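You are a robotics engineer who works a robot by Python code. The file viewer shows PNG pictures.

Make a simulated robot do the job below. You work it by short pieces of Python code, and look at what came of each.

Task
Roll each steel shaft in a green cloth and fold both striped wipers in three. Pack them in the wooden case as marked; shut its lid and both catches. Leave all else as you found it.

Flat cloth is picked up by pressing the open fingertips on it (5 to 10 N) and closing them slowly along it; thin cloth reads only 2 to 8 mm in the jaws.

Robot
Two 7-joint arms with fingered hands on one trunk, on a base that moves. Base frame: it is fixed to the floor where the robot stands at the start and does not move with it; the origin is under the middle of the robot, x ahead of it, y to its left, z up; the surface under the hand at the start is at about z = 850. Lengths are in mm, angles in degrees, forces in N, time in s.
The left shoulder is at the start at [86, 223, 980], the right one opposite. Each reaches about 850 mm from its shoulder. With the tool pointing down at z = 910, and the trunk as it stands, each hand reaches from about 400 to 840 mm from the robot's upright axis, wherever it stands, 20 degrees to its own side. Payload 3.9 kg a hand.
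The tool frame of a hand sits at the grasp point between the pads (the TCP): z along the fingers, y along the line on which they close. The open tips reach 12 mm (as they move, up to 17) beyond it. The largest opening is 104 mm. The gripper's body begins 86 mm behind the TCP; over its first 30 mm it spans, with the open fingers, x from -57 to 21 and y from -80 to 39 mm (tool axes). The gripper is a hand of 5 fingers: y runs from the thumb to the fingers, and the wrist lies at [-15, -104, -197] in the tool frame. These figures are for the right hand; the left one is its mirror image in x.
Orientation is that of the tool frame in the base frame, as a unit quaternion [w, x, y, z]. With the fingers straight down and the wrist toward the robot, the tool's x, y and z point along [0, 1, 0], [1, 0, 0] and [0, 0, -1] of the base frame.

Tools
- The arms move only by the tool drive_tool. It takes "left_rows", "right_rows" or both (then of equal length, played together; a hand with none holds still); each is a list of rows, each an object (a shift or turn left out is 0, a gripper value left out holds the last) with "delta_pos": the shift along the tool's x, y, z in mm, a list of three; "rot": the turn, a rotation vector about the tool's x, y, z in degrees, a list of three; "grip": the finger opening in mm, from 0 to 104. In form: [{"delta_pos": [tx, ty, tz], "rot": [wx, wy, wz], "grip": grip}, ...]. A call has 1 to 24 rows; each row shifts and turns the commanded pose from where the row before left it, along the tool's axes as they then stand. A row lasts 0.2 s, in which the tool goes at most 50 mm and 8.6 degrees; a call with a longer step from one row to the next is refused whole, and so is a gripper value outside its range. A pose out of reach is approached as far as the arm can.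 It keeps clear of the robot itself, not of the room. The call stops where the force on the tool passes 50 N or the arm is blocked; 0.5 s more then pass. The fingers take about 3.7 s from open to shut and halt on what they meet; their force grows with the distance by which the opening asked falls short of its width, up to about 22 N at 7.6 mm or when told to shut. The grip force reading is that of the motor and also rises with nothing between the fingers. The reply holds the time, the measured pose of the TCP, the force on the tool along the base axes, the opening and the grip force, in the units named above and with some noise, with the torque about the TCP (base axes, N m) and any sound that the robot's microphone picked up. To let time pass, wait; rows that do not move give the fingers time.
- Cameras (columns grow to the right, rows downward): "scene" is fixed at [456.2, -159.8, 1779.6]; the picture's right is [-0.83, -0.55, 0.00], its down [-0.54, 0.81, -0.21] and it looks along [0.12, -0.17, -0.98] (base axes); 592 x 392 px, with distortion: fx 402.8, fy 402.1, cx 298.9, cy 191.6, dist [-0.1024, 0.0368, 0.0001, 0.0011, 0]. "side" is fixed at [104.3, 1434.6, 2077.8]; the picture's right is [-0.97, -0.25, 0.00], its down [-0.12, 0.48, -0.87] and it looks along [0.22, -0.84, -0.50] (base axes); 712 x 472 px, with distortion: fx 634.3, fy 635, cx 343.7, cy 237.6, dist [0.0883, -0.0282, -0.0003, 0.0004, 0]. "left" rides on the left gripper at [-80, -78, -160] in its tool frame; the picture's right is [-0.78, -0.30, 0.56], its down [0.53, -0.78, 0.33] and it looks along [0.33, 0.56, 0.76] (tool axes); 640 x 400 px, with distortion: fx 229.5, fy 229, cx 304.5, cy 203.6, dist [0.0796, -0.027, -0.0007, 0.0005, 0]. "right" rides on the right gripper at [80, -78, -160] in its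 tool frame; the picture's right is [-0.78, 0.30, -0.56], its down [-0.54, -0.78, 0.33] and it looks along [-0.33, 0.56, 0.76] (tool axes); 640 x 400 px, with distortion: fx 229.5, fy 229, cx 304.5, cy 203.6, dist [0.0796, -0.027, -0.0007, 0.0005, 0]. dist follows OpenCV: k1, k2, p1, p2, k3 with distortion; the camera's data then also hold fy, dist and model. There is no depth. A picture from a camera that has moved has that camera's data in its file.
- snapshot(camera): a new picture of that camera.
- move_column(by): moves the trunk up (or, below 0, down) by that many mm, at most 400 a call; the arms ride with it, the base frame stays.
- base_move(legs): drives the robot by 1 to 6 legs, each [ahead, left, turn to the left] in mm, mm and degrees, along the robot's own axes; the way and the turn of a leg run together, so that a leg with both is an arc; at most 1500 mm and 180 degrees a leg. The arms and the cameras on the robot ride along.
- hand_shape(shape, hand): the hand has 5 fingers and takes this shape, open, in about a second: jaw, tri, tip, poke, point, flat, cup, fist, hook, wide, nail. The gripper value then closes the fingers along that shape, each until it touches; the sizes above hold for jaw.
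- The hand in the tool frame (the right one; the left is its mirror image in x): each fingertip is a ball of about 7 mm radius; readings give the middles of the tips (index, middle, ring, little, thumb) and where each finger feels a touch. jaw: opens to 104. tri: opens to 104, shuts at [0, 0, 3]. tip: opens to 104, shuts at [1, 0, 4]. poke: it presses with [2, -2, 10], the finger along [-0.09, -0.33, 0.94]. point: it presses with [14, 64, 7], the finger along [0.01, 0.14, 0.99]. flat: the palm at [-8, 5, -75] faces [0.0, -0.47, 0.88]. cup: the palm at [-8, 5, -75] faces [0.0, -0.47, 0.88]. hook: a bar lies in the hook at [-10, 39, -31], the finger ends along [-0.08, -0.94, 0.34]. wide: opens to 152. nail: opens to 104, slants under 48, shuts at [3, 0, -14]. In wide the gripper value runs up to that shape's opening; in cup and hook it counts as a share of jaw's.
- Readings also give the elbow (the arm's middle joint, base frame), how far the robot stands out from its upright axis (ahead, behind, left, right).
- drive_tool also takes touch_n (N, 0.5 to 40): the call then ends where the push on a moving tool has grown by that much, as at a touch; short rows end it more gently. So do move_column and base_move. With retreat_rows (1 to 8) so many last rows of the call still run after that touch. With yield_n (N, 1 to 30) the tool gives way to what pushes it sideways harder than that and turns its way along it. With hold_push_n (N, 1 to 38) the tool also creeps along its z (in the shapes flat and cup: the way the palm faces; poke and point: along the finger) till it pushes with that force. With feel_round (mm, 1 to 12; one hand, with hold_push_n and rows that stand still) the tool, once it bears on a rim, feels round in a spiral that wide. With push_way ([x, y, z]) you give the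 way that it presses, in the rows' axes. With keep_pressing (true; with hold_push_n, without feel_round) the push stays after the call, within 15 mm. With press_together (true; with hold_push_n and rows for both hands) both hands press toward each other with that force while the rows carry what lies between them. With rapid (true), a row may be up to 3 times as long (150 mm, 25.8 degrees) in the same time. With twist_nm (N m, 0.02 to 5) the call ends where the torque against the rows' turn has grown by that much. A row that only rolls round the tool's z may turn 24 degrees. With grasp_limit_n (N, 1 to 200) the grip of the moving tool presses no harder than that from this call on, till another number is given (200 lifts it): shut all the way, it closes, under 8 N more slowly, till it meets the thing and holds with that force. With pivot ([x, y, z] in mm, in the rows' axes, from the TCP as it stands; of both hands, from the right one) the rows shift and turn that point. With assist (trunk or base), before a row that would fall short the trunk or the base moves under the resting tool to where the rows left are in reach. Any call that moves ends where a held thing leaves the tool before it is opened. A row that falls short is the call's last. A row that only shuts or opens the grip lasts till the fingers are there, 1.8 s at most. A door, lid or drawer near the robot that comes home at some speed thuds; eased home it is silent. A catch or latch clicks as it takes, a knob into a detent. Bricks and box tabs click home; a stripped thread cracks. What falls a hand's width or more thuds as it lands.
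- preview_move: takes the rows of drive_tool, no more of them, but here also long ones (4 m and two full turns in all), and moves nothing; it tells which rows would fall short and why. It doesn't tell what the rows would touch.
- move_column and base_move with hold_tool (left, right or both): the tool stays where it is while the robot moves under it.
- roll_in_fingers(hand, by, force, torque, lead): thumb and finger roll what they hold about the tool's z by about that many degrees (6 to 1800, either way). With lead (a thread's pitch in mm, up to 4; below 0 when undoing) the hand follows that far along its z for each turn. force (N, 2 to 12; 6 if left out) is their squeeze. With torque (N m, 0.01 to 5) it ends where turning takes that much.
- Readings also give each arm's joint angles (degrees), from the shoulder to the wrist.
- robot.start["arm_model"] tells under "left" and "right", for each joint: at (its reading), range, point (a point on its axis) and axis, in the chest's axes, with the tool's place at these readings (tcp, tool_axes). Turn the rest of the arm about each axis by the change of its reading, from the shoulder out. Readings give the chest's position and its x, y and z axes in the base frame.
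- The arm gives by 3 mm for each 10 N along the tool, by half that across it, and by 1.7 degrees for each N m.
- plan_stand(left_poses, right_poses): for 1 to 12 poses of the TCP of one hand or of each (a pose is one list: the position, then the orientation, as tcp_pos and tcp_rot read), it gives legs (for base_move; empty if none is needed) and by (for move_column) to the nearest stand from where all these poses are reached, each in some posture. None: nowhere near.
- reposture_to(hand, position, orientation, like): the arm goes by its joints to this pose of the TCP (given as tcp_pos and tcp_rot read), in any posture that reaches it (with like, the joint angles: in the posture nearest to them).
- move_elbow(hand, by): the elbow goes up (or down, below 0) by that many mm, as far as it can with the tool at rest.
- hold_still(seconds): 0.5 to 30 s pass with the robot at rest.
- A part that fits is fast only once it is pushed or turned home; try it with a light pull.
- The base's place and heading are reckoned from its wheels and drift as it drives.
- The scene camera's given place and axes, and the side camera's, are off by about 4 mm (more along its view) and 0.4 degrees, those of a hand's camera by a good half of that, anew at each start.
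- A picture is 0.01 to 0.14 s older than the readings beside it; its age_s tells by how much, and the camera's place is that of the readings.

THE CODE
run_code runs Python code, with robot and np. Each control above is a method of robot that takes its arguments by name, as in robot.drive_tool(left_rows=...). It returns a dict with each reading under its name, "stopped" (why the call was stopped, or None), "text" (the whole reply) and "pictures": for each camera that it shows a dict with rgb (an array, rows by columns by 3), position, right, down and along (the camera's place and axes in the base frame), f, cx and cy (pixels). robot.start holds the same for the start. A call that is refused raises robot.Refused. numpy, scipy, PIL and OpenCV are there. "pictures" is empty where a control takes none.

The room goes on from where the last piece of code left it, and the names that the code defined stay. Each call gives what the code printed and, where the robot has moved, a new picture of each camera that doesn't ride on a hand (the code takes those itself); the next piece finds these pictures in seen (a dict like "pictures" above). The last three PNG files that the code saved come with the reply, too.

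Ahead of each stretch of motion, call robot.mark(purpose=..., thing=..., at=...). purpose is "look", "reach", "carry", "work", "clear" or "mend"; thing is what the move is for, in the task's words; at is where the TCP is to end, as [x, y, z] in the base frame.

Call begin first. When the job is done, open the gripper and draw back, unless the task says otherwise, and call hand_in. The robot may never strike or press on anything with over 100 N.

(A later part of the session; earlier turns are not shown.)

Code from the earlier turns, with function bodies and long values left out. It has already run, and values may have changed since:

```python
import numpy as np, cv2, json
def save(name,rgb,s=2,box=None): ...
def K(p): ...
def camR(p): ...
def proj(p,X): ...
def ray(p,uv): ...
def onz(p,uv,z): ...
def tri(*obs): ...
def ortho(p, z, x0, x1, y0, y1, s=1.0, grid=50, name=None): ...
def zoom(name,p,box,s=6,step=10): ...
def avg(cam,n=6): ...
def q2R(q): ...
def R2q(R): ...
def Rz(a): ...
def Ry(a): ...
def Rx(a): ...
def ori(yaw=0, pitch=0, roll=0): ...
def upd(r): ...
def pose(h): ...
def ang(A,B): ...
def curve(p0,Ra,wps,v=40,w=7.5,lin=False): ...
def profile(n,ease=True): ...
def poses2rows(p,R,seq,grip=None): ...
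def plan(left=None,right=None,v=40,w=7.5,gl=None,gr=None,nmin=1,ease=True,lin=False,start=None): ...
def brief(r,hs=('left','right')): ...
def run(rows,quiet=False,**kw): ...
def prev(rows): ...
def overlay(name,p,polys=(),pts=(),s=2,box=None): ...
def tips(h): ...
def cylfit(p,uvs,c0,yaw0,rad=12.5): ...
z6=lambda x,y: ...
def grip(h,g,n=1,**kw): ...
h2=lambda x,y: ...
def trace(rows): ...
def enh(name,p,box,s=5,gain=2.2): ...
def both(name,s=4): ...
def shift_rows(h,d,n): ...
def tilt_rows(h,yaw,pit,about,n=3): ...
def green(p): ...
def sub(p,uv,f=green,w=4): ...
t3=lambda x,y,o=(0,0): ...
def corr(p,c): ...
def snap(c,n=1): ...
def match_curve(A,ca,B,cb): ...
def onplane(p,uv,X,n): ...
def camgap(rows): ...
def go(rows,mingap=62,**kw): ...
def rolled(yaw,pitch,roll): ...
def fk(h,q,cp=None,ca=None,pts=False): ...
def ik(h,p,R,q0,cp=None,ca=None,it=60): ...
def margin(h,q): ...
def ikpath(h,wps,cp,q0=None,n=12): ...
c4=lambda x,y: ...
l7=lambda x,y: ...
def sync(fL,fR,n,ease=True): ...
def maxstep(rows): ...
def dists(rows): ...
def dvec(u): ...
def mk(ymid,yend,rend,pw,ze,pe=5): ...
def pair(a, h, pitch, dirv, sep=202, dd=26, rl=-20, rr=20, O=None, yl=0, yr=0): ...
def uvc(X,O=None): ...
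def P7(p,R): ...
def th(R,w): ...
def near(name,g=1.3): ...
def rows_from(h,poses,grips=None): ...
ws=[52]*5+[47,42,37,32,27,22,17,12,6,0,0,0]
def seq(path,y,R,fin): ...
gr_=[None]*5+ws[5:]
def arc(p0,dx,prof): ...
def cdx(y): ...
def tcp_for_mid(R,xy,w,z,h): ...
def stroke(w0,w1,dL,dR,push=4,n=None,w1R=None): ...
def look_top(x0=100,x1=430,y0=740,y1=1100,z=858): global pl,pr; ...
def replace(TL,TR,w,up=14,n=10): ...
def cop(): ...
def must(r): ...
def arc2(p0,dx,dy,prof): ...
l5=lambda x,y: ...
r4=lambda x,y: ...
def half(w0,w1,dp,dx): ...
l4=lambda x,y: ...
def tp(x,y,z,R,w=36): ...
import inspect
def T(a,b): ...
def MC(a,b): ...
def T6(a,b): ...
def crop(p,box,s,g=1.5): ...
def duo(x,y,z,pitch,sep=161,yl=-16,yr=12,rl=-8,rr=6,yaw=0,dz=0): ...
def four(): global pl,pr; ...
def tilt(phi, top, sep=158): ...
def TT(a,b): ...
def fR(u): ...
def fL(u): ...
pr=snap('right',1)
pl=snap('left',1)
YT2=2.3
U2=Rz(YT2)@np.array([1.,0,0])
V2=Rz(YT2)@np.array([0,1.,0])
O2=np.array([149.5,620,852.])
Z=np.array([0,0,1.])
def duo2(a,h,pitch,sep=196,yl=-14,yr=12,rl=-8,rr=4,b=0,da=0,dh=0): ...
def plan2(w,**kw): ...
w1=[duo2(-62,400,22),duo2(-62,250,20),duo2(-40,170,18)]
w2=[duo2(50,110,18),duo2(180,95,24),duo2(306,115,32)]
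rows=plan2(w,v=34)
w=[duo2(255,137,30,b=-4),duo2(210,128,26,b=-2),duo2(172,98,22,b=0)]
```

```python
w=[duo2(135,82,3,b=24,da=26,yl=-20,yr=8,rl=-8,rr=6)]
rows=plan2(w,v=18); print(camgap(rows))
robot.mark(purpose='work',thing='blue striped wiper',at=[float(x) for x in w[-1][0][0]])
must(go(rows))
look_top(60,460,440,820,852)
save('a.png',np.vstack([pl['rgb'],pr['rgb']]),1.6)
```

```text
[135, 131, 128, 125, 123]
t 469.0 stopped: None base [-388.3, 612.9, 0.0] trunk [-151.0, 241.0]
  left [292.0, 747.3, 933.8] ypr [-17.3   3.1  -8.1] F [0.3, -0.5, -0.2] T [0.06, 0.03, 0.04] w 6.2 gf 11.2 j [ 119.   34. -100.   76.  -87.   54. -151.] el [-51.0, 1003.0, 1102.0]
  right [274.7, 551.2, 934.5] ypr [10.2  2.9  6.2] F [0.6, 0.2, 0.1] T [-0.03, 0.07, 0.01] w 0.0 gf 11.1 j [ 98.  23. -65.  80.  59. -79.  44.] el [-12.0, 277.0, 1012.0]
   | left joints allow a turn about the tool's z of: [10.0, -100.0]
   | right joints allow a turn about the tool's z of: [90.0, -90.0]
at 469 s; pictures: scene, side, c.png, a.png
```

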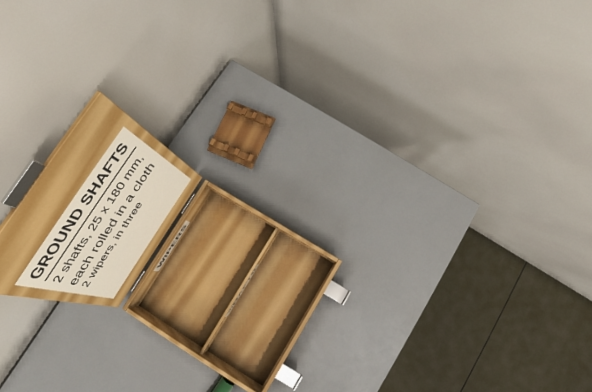

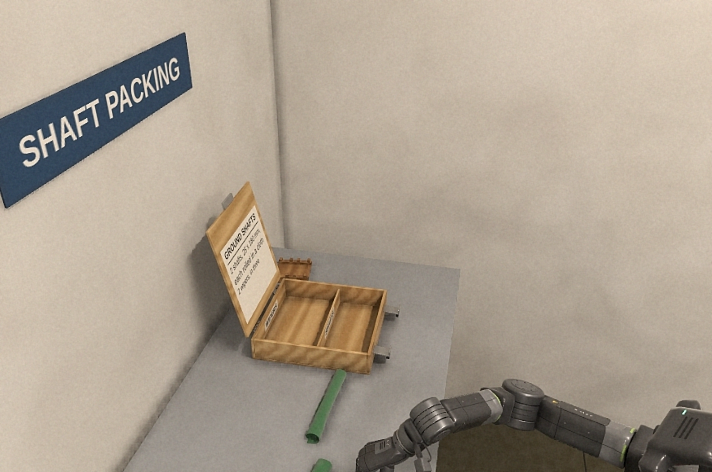

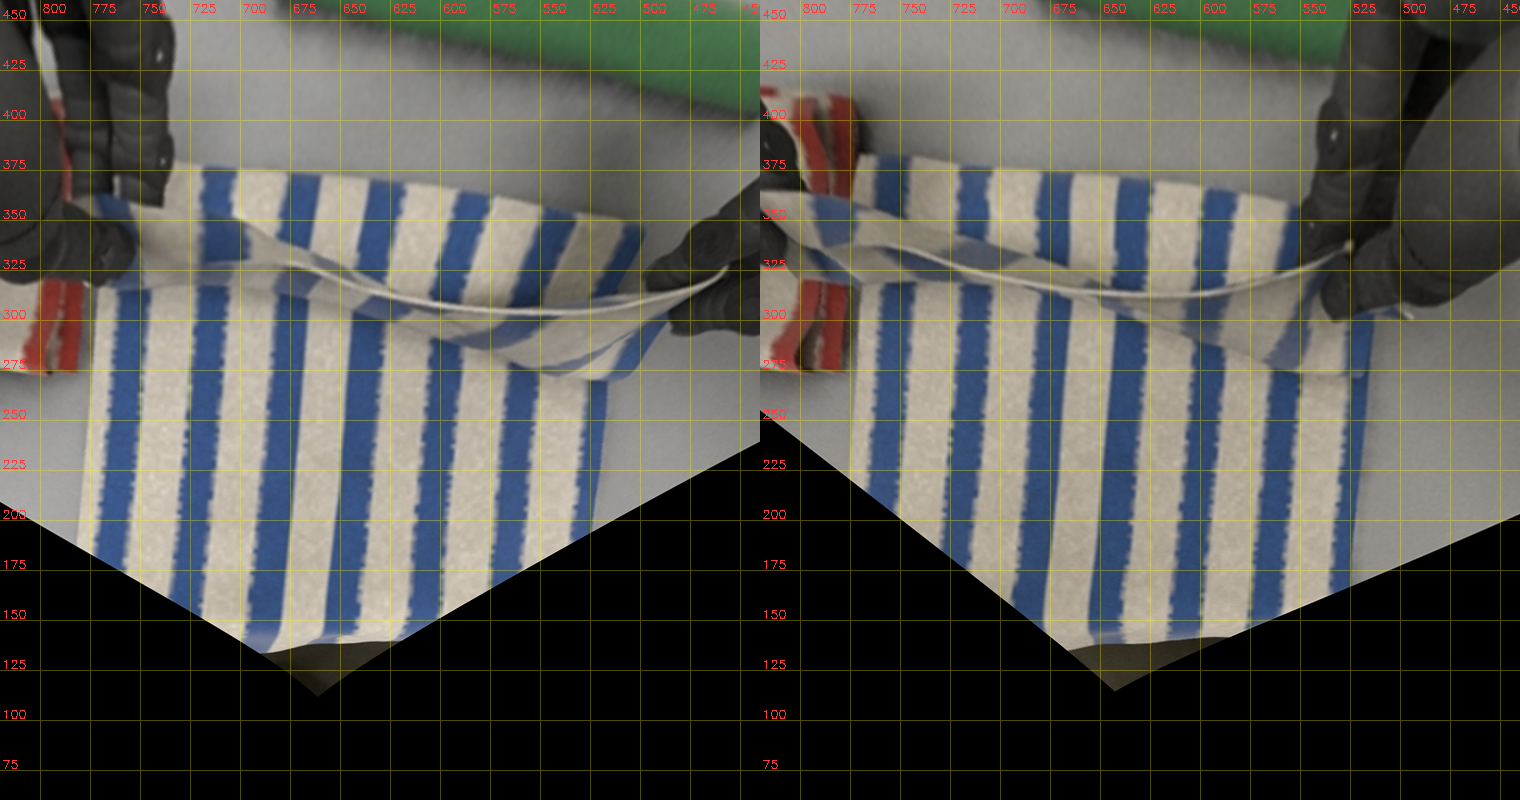

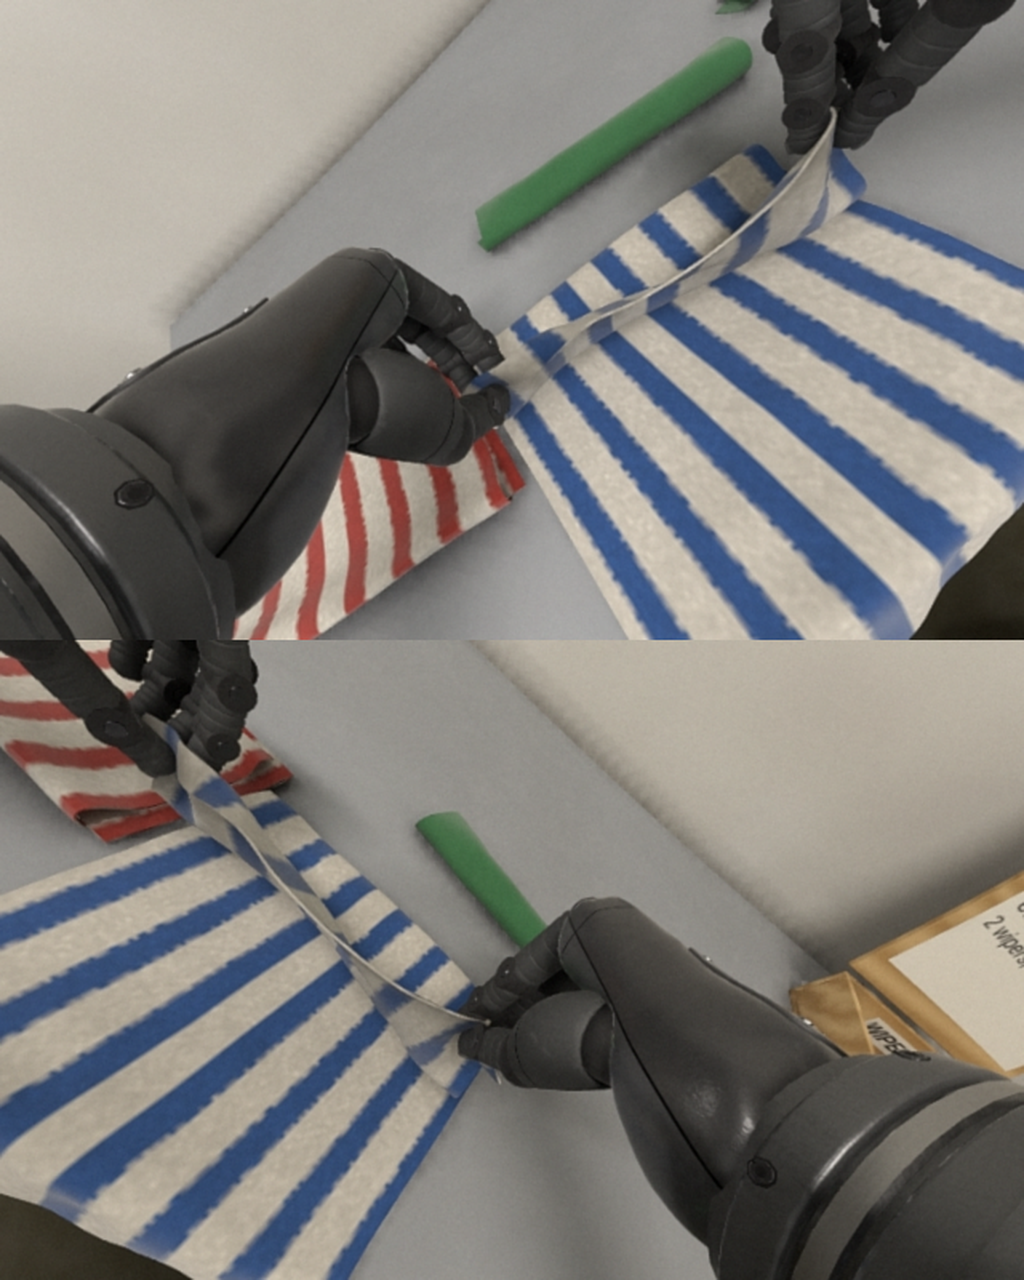

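```python
YT3=-4.9; U3=Rz(YT3)@np.array([1.,0,0]); V3=Rz(YT3)@np.array([0,1.,0]); O3=np.array([148,656,852.])
def duo3(a,h,pitch,sep=196,yl=-12,yr=16,rl=-8,rr=6,b=8,da=9,dh=0):
    c=O3+U3*a+Z*h+V3*b; v=V3*sep/2+U3*da/2+Z*dh/2
    return (c+v,ori(YT3+yl,pitch,rl)),(c-v,ori(YT3+yr,pitch,rr))
w=[duo3(190,122,12),duo3(250,120,22),duo3(266,96,24),duo3(245,80,26),duo3(214,64,28)]
rows=plan2(w,v=22); print(len(rows['left_rows']),min(camgap(rows)))
robot.mark(purpose='work',thing='blue striped wiper',at=[float(x) for x in w[-1][0][0]])
must(go(rows))
look_top(160,500,440,820,858)
save('a.png',np.vstack([pl['rgb'],pr['rgb']]),1.6)
```

```text
13 124
t 472.1 stopped: None base [-388.3, 612.9, 0.0] trunk [-151.0, 241.0]
  left [374.9, 744.0, 916.4] ypr [-17.   27.9  -7.7] F [0.1, -0.4, -0.4] T [0.0, -0.02, 0.06] w 6.2 gf 11.0 j [ 111.   34. -102.   73. -113.   24. -137.] el [-43.0, 1005.0, 1061.0]
  right [350.1, 547.8, 916.1] ypr [11.4 28.1  6. ] F [0.4, 0.6, -0.3] T [-0.04, -0.01, -0.05] w 0.0 gf 11.3 j [ 89.  26. -66.  82.  35. -53.  49.] el [-24.0, 260.0, 963.0]
   | left joints allow a turn about the tool's z of: [0.0, -110.0]
   | right joints allow a turn about the tool's z of: [110.0, -90.0]
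at 472 s; pictures: scene, side, c.png, a.png
```

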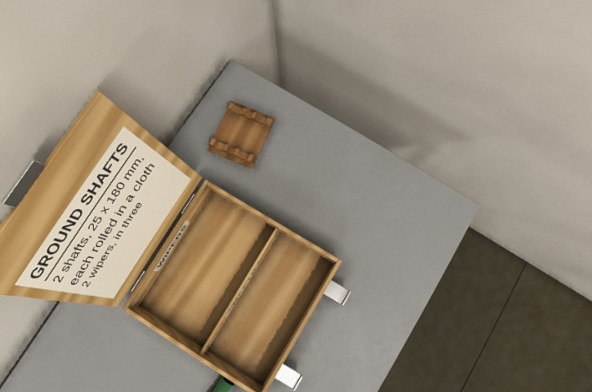

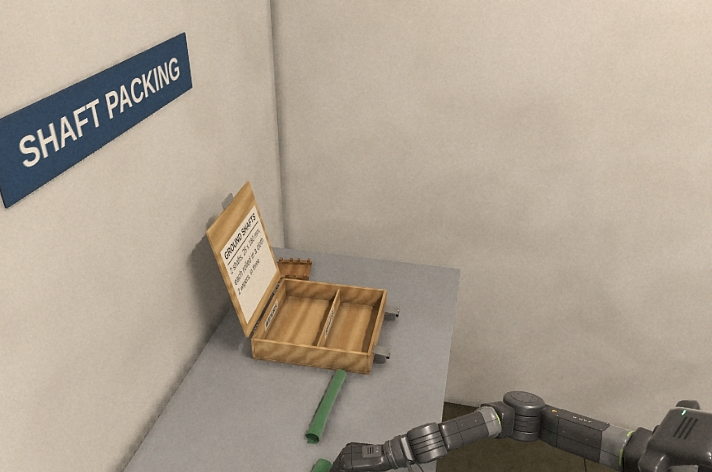

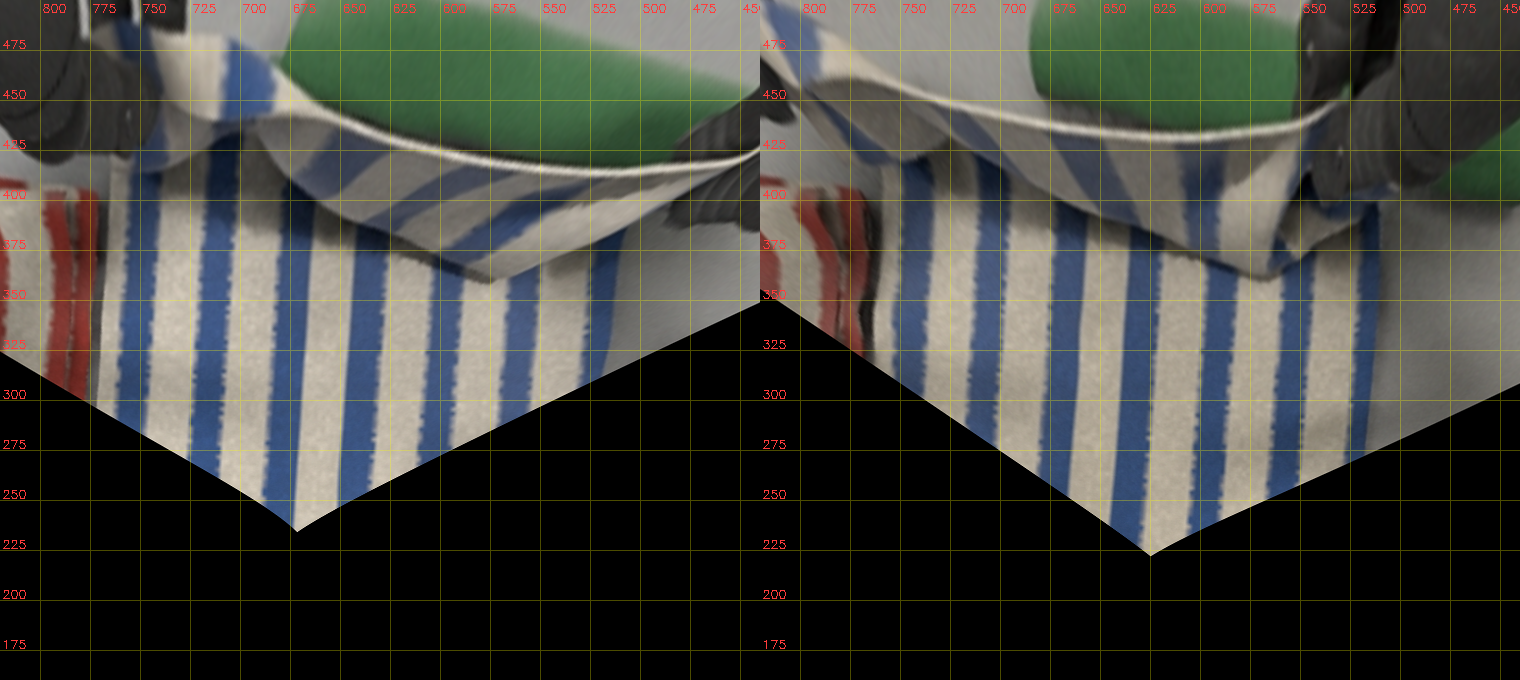

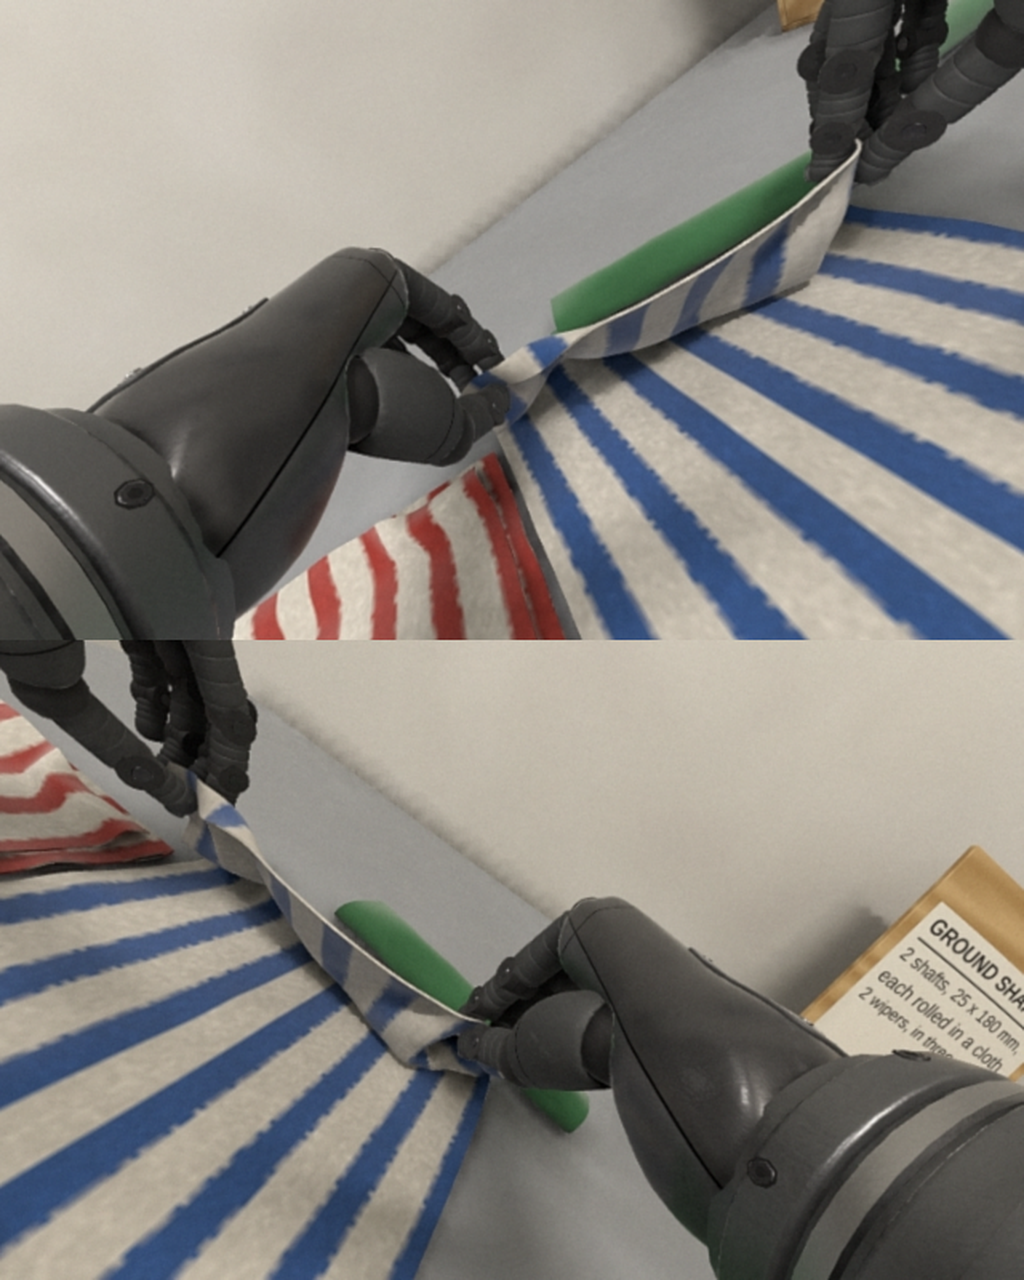

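```python
w=[duo3(185,44,28),duo3(160,32,26)]
rows=plan2(w,v=16)
robot.mark(purpose='work',thing='blue striped wiper',at=[float(x) for x in w[-1][0][0]])
must(go(rows))
look_top(160,500,440,820,858)
save('a.png',np.vstack([pl['rgb'],pr['rgb']]),1.6)
```

```text
t 473.9 stopped: None base [-388.3, 612.9, 0.0] trunk [-151.0, 241.0]
  left [321.1, 747.3, 883.4] ypr [-17.   26.3  -7.9] F [0.3, 0.0, -0.3] T [-0.01, 0.0, 0.01] w 6.2 gf 10.7 j [ 107.   42.  -99.   88. -129.   29. -124.] el [-66.0, 1041.0, 1040.0]
  right [295.0, 553.1, 883.6] ypr [11.  26.4  5.8] F [0.8, 0.3, -0.1] T [-0.02, 0.04, 0.0] w 0.0 gf 10.8 j [ 83.  30. -66.  96.  29. -60.  56.] el [-40.0, 240.0, 937.0]
   | left joints allow a turn about the tool's z of: [10.0, -140.0]
   | right joints allow a turn about the tool's z of: [150.0, -130.0]
at 474 s; pictures: scene, side, c.png, a.png
```

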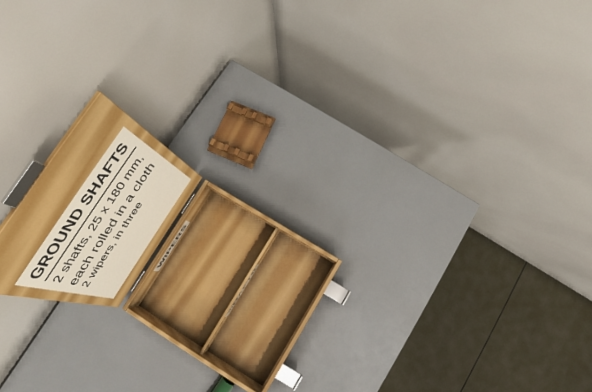

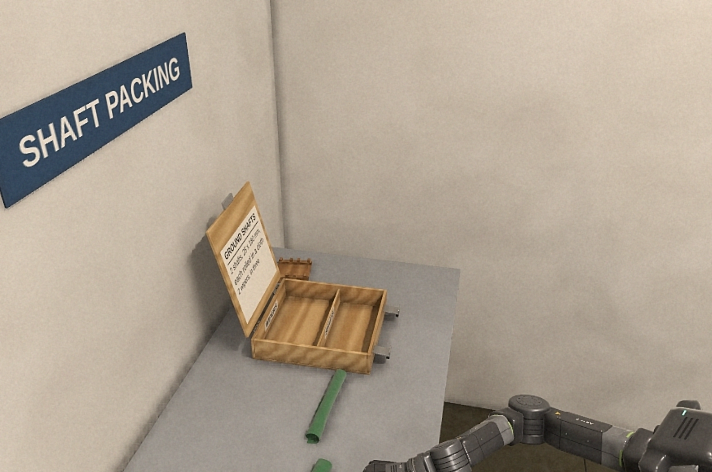

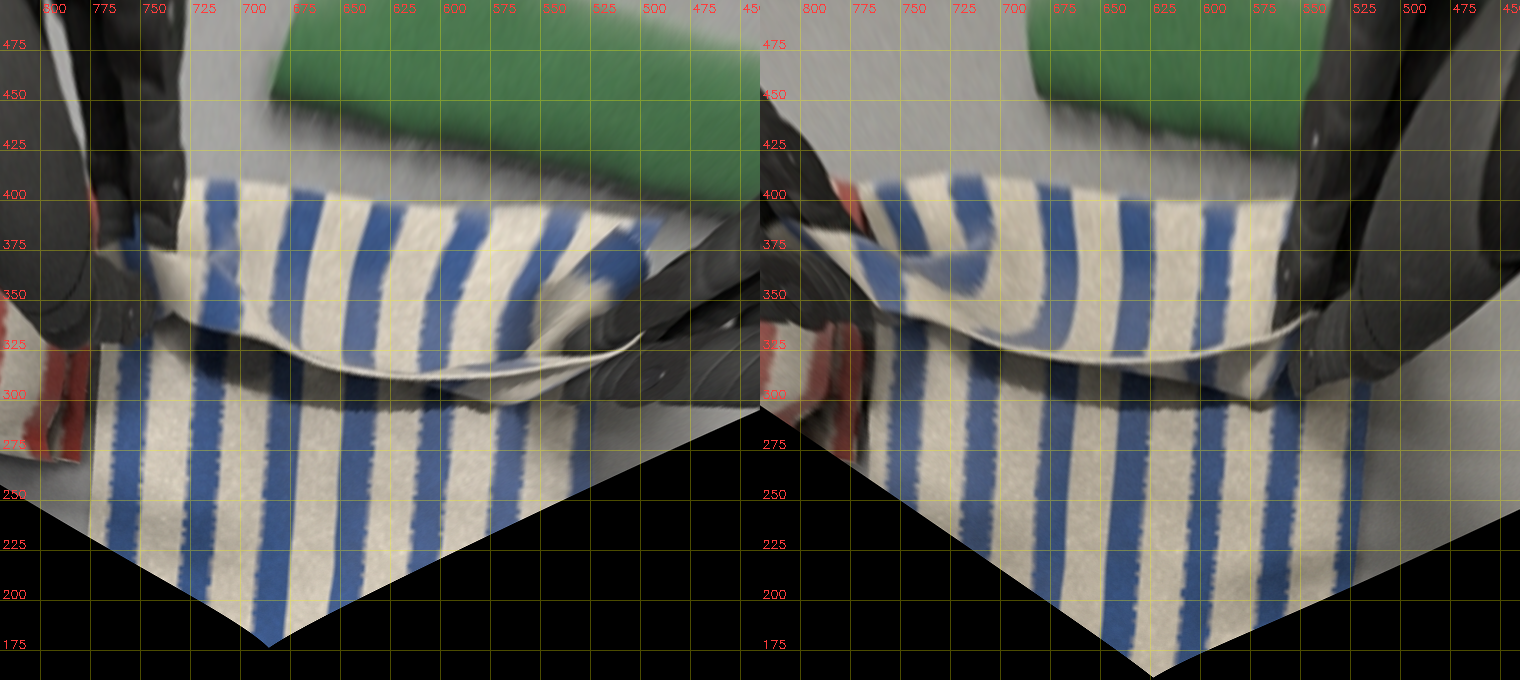

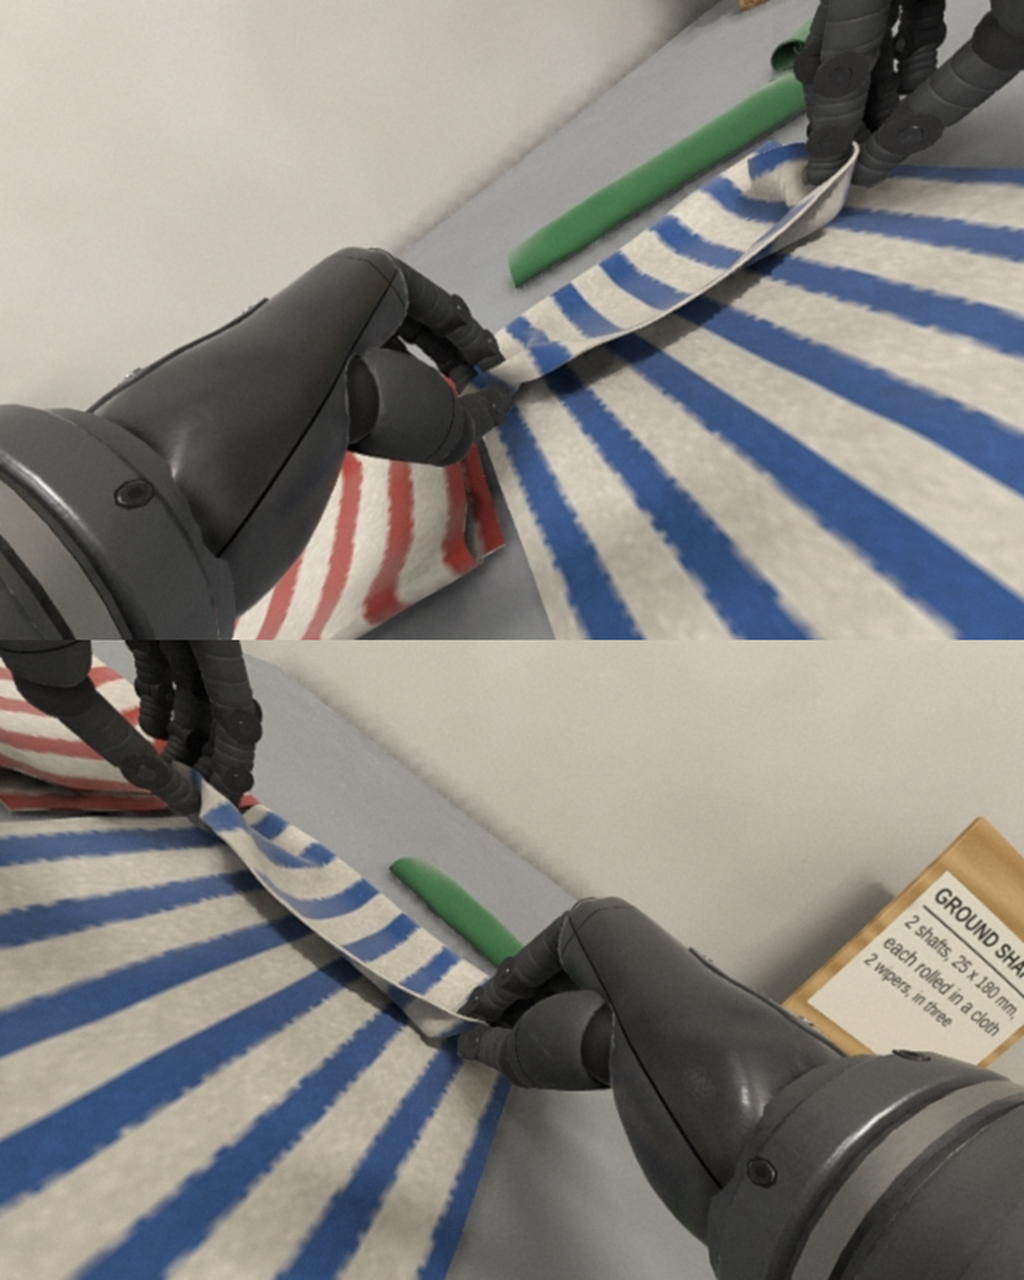

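```python
w=[duo3(147,26,27,da=12)]
robot.mark(purpose='work',thing='blue striped wiper',at=[float(x) for x in w[-1][0][0]])
must(go(plan2(w,v=12)))
robot.mark(purpose='clear',thing='blue striped wiper',at=[float(x) for x in duo3(60,95,10)[0][0]])
r=must(go({'left_rows':[{'grip':26.}],'right_rows':[{'grip':26.}]}))
w=[duo3(122,32,27,da=12),duo3(85,75,18,sep=204),duo3(40,110,8,sep=212,b=2,da=0,yl=-14,yr=14)]
rows=plan2(w,v=24,gl=44,gr=44); print(camgap(rows))
must(go(rows))
look_top(60,460,440,820,854)
save('a.png',np.vstack([pl['rgb'],pr['rgb']]),1.6)
```

```text
t 474.8 stopped: None base [-388.3, 612.9, 0.0] trunk [-151.0, 241.0]
  left [309.5, 748.2, 878.3] ypr [-16.9  26.6  -8.3] F [0.6, 0.0, -0.2] T [0.0, 0.04, -0.01] w 6.2 gf 10.5 j [ 105.   44.  -98.   92. -132.   30. -121.] el [-73.0, 1049.0, 1034.0]
  right [280.9, 554.8, 878.0] ypr [10.9 26.8  6. ] F [0.2, 0.7, 0.0] T [-0.07, 0.01, -0.08] w 0.0 gf 11.1 j [ 82.  32. -67. 100.  27. -61.  59.] el [-45.0, 233.0, 934.0]
   | left joints allow a turn about the tool's z of: [10.0, -160.0]
   | right joints allow a turn about the tool's z of: [150.0, -180.0]
t 476.0 stopped: None base [-388.3, 612.9, 0.0] trunk [-151.0, 241.0]
  left [309.7, 748.4, 878.1] ypr [-16.9  26.6  -8.3] F [0.6, -0.1, -0.3] T [0.0, 0.03, 0.0] w 25.5 gf 0.0 j [ 105.   44.  -98.   91. -132.   30. -121.] el [-72.0, 1049.0, 1034.0]
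  right [281.0, 554.7, 878.3] ypr [10.9 26.6  6. ] F [0.5, 0.5, 0.0] T [-0.05, 0.03, -0.04] w 25.3 gf 0.0 j [ 82.  32. -67.  99.  27. -61.  59.] el [-45.0, 233.0, 934.0]
   | left_mean force: [0.54, -0.1, -0.19]
   | right_mean force: [0.55, 0.57, 0.01]
   | left joints allow a turn about the tool's z of: [10.0, -160.0]
   | right joints allow a turn about the tool's z of: [150.0, -180.0]
[150, 150, 150, 150, 148, 146, 145, 144]
t 478.1 stopped: None base [-388.3, 612.9, 0.0] trunk [-151.0, 241.0]
  left [196.1, 760.5, 961.7] ypr [-18.6   8.3  -8.1] F [0.3, -0.2, -0.4] T [0.0, 0.02, 0.02] w 42.3 gf 0.0 j [ 124.   50.  -98.  104.  -97.   55. -136.] el [-111.0, 1073.1, 1106.0]
  right [178.3, 548.9, 960.9] ypr [9.5 8.  6. ] F [0.8, 0.3, -0.3] T [-0.02, 0.06, 0.0] w 41.9 gf 0.1 j [ 96.  31. -61. 108.  56. -90.  59.] el [-31.0, 234.0, 1004.0]
   | left joints allow a turn about the tool's z of: [20.0, -170.0]
   | right joints allow a turn about the tool's z of: [150.0, -190.0]
at 478 s; pictures: scene, side, c.png, a.png
```

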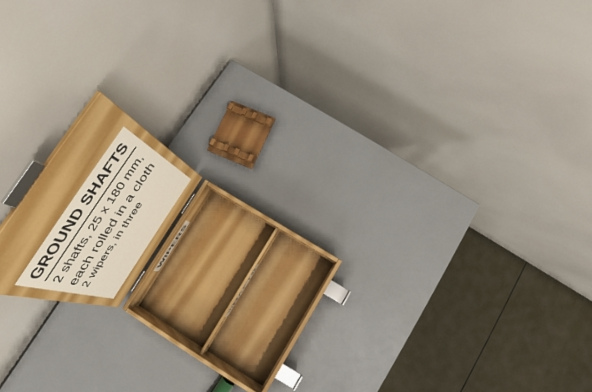

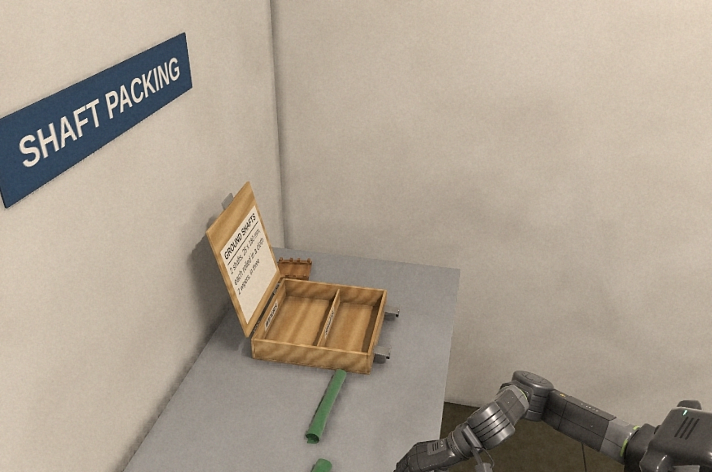

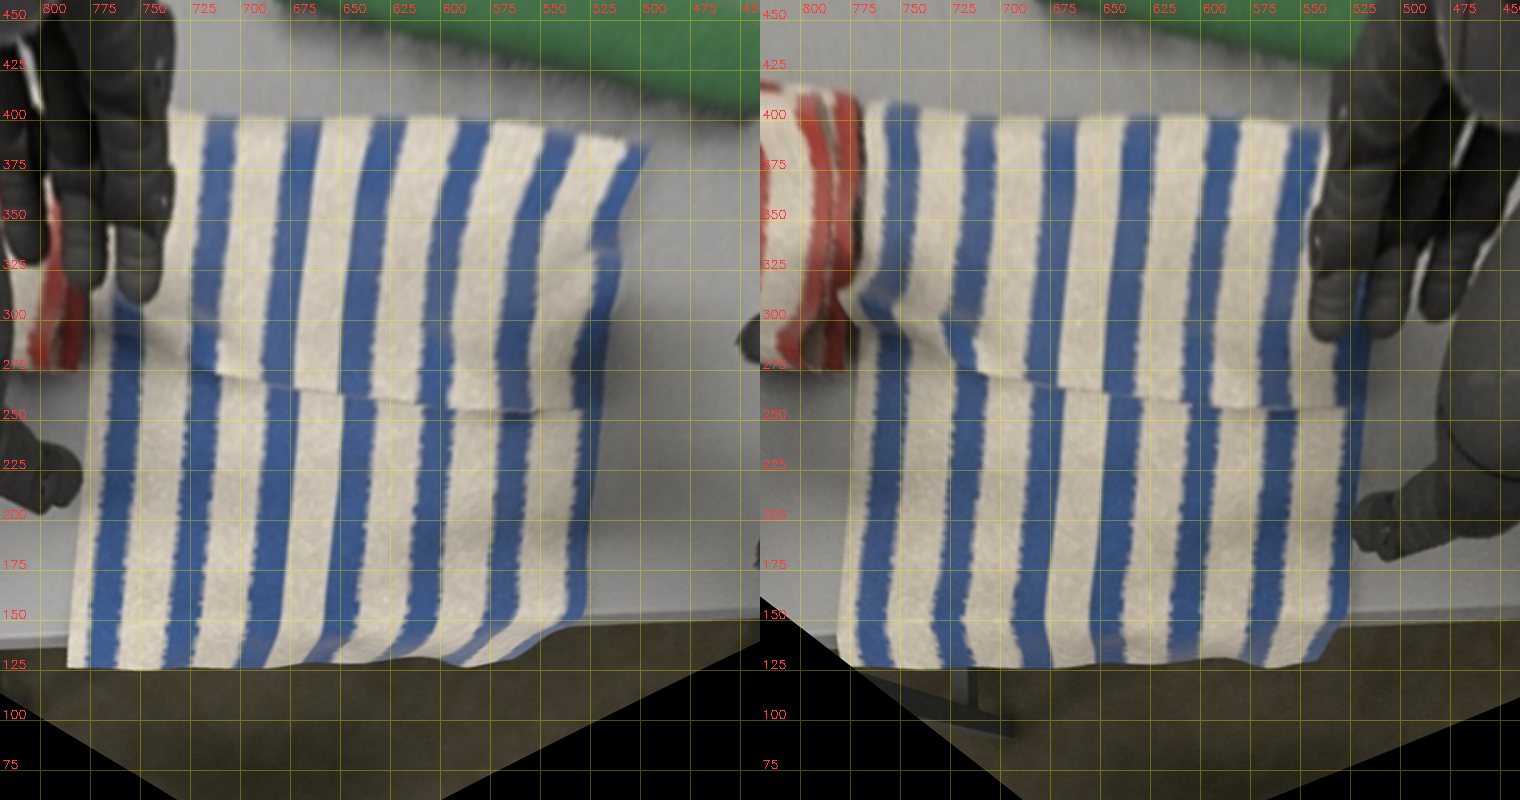

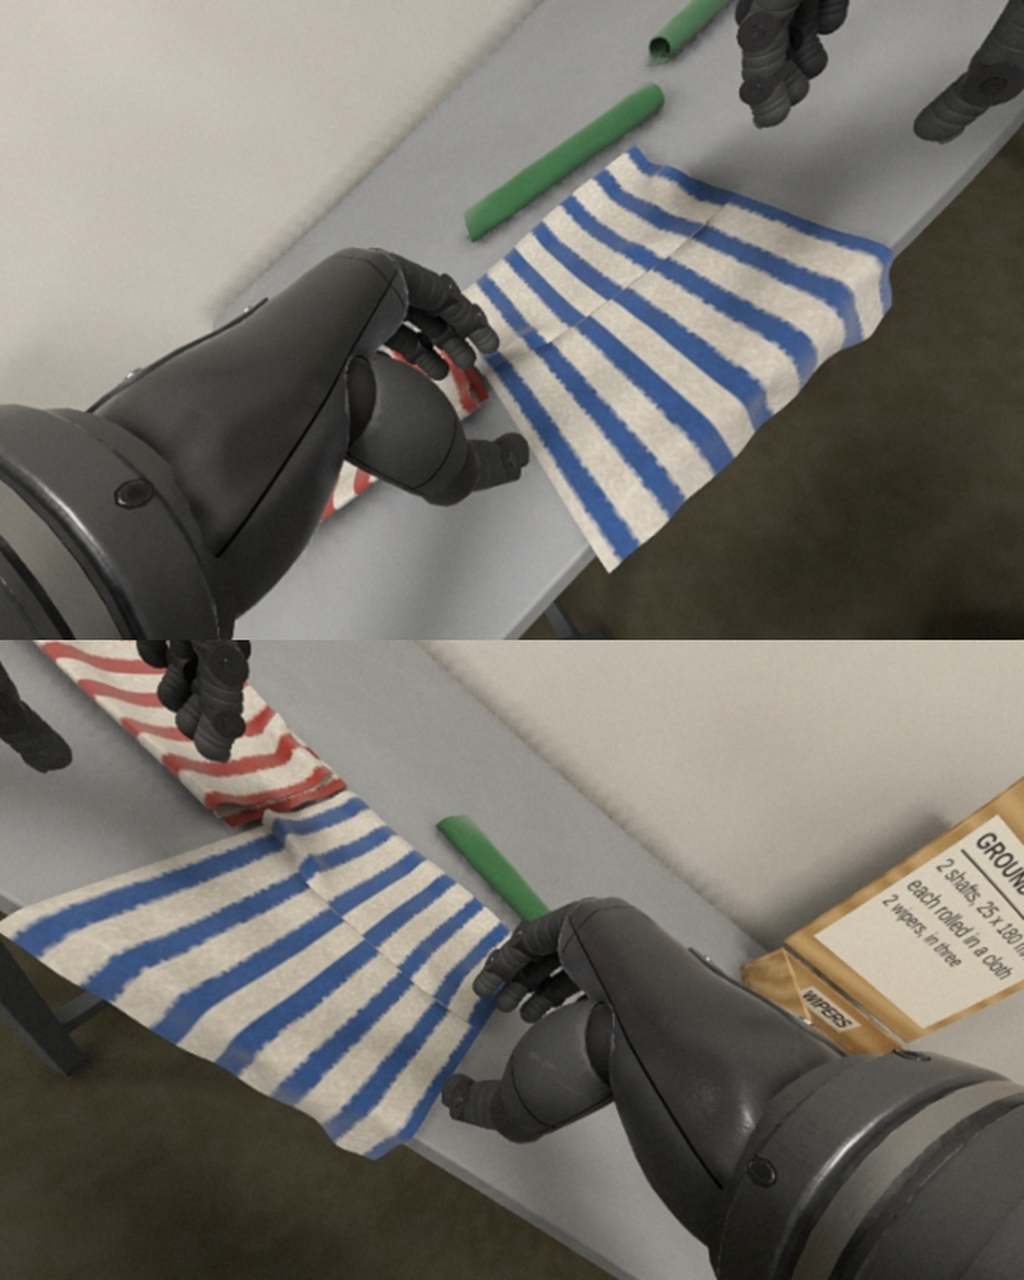

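```python
enh('a.png',pl,(360,130,590,380),5,1.2); enh('b.png',pr,(0,160,300,340),5,1.2)
print(pl['position'],pr['position'])
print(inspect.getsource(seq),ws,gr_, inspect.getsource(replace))
```

```text
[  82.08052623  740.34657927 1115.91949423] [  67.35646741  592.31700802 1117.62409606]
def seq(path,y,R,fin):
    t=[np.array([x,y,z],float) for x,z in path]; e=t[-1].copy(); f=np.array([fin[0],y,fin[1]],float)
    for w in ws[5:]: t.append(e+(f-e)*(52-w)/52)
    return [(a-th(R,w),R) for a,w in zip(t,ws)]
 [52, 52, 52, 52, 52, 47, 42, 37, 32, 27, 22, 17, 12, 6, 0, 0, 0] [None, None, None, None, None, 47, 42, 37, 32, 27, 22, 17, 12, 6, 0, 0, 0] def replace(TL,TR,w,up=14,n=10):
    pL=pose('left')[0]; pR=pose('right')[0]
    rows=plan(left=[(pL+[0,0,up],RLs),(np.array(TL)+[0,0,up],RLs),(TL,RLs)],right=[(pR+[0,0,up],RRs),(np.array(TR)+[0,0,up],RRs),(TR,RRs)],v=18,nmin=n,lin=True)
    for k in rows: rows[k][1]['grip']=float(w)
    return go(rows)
at 478 s; pictures: a.png, b.png
```

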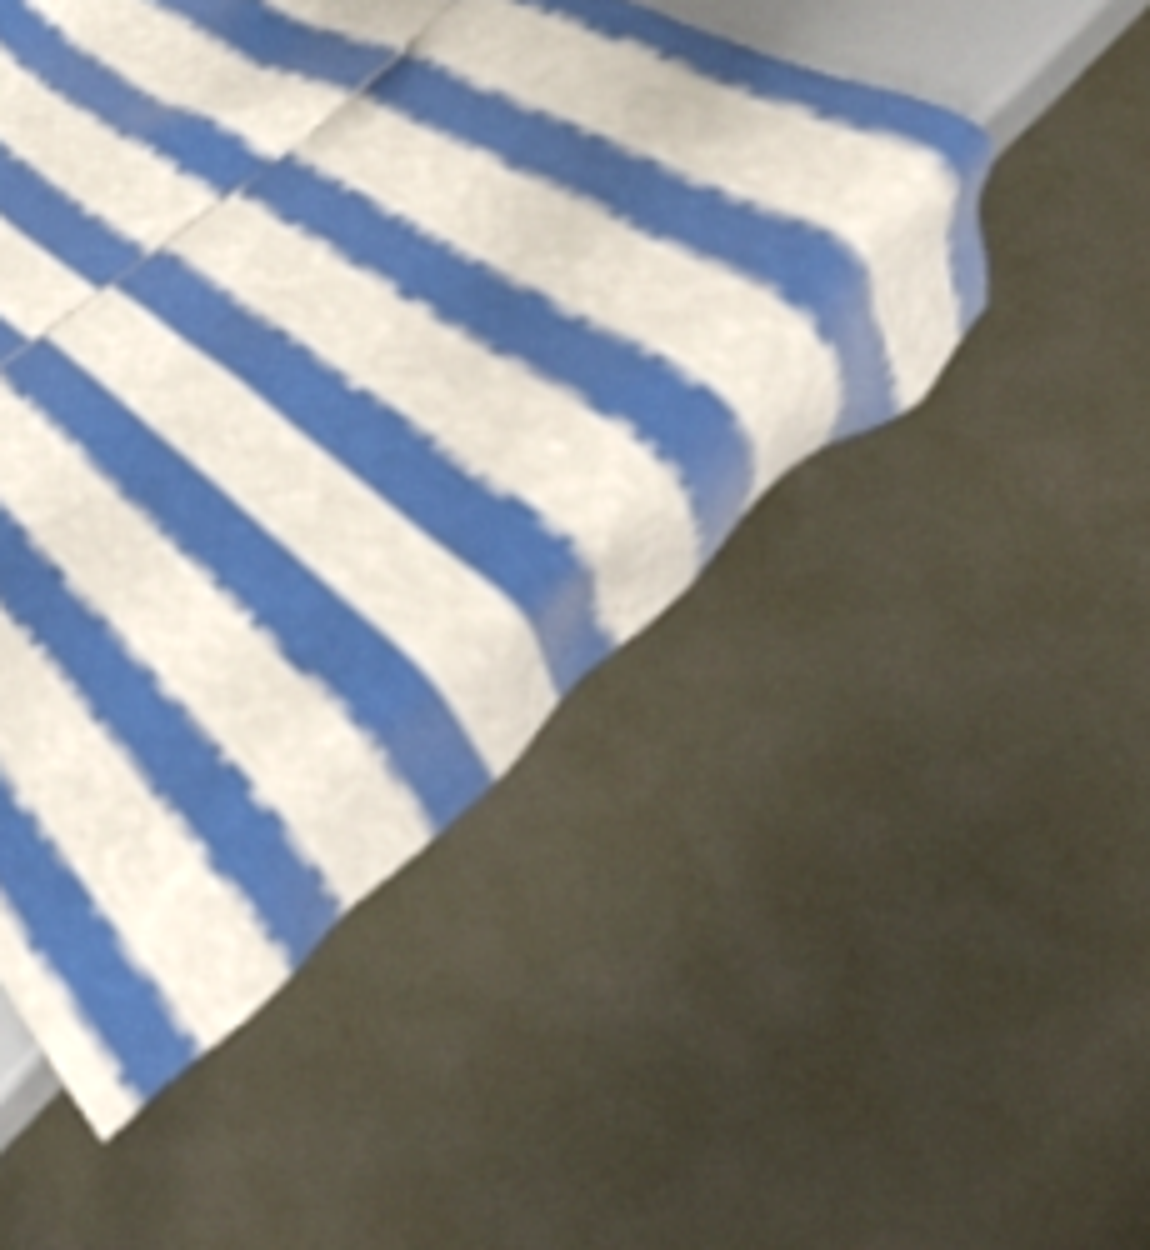

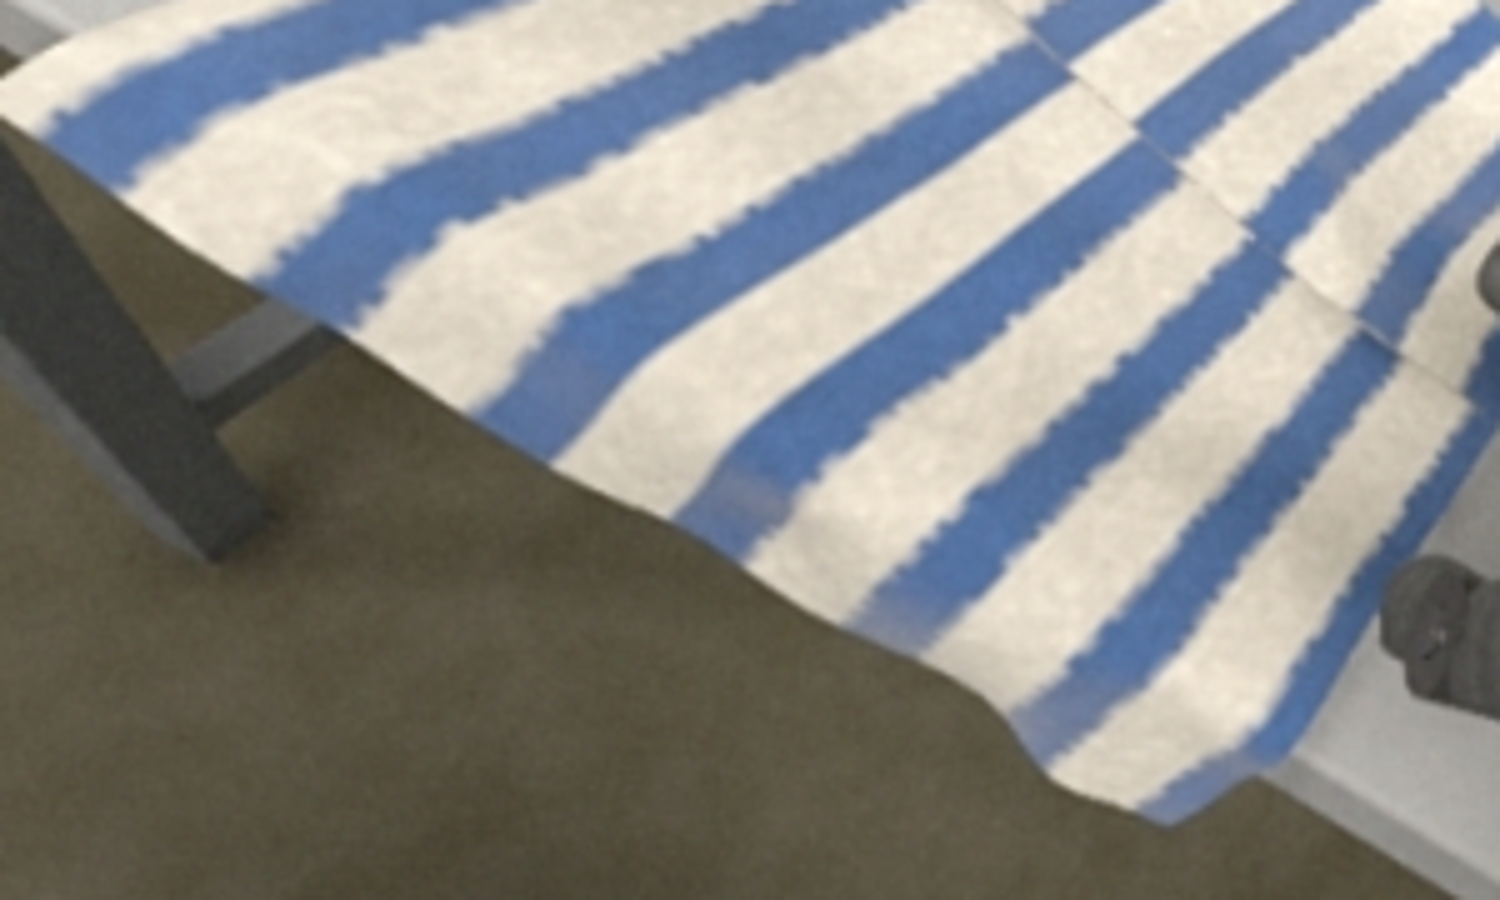

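```python
def TT(a,b): return tri((pl,(a[0]/5+360-.4,a[1]/5+130-.4)),(pr,(b[0]/5-.4,b[1]/5+160-.4)))
for n,a,b in [('7b',(143,1106),(40,140)),('7a',(200,1055),(118,196)),('6b',(293,975),(250,286)),('6a',(342,918),(350,338)),('5b',(435,838),(468,415)),('5a',(497,780),(553,466)),('4b',(562,700),(672,521)),('4a',(622,647),(745,568)),('3b',(700,575),(843,628)),('3a',(750,508),(918,660)),('2b',(832,445),(1008,720)),('2a',(897,415),(1045,772)),('1',(960,342),(1135,810)),('corner',(988,303),(1168,826))]: print(n,TT(a,b))
print(onz(pl,(105/5+359.6,1143/5+129.6),848))
```

```text
7b (array([130. , 779.2, 836.3]), array([1., 1.]))
7a (array([129.8, 764.2, 835.1]), array([0.8, 0.8]))
6b (array([129.6, 740. , 831.2]), array([0.9, 0.9]))
6a (array([132.2, 724.7, 825.3]), array([1.1, 1.1]))
5b (array([131.6, 699.7, 825.2]), array([1.1, 1.1]))
5a (array([132. , 682.2, 824. ]), array([1., 1.]))
4b (array([135.5, 659.6, 819.7]), array([1.2, 1.2]))
4a (array([135.7, 642.6, 818. ]), array([1.1, 1.1]))
3b (array([136.6, 619.3, 814.7]), array([1.1, 1.1]))
3a (array([138.8, 602.4, 817.4]), array([0.7, 0.7]))
2b (array([139.2, 578.4, 811.2]), array([1.3, 1.3]))
2a (array([135.8, 564.3, 807.9]), array([0.8, 0.8]))
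1 (array([139.1, 541.6, 805.6]), array([1.4, 1.4]))
corner (array([139.6, 533.4, 809.6]), array([0.9, 0.9]))
[127.01357043 787.55814024 848.        ]
at 478 s; pictures: none, as the robot has not moved
```

```python
RLp=ori(-14,28,-6); RRp=ori(12,28,6)
def fp(x,y,z,R,w,side): return (np.array([x,y,z],float)-R@np.array([11*side,w/2+7,4]),R)
fl=fp(158,764,864,RLp,60,1); fr=fp(165,548,864,RRp,60,-1)
rows=plan(left=[(fl[0]+[10,0,45],RLp),fl],right=[(fr[0]+[10,0,45],RRp),fr],v=26,gl=60,gr=60)
print(camgap(rows))
robot.mark(purpose='reach',thing='blue striped wiper',at=[float(x) for x in fl[0]])
must(go(rows))
print(tips('left').round(),tips('right').round())
pr=snap('right',2); pl=snap('left',2)
save('a.png',np.vstack([pl['rgb'],pr['rgb']]),1.6)
```

```text
[146, 149, 152, 154, 155, 155, 155, 155]
t 480.4 stopped: None base [-388.3, 612.9, 0.0] trunk [-151.0, 241.0]
  left [121.7, 762.6, 851.3] ypr [-14.2  28.2  -5.8] F [0.2, -0.1, -0.3] T [0.0, -0.01, 0.03] w 59.6 gf 0.1 j [ 103.   63. -103.  136. -164.   53.  -92.] el [-158.0, 1120.0, 1023.0]
  right [128.6, 551.5, 851.5] ypr [11.8 27.9  6. ] F [0.4, 0.2, 0.0] T [-0.01, 0.02, -0.01] w 58.9 gf 0.0 j [ 74.  42. -71. 132.  15. -77.  74.] el [-88.0, 185.0, 911.0]
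   | left joints allow a turn about the tool's z of: [50.0, -320.0]
   | right joints allow a turn about the tool's z of: [40.0, -60.0]
[[153. 748. 866.]
 [158. 764. 864.]
 [161. 782. 866.]
 [162. 797. 876.]
 [ 90. 770. 831.]] [[161. 565. 865.]
 [166. 549. 863.]
 [168. 533. 865.]
 [169. 515. 877.]
 [ 97. 545. 831.]]
at 480 s; pictures: scene, side, a.png
```

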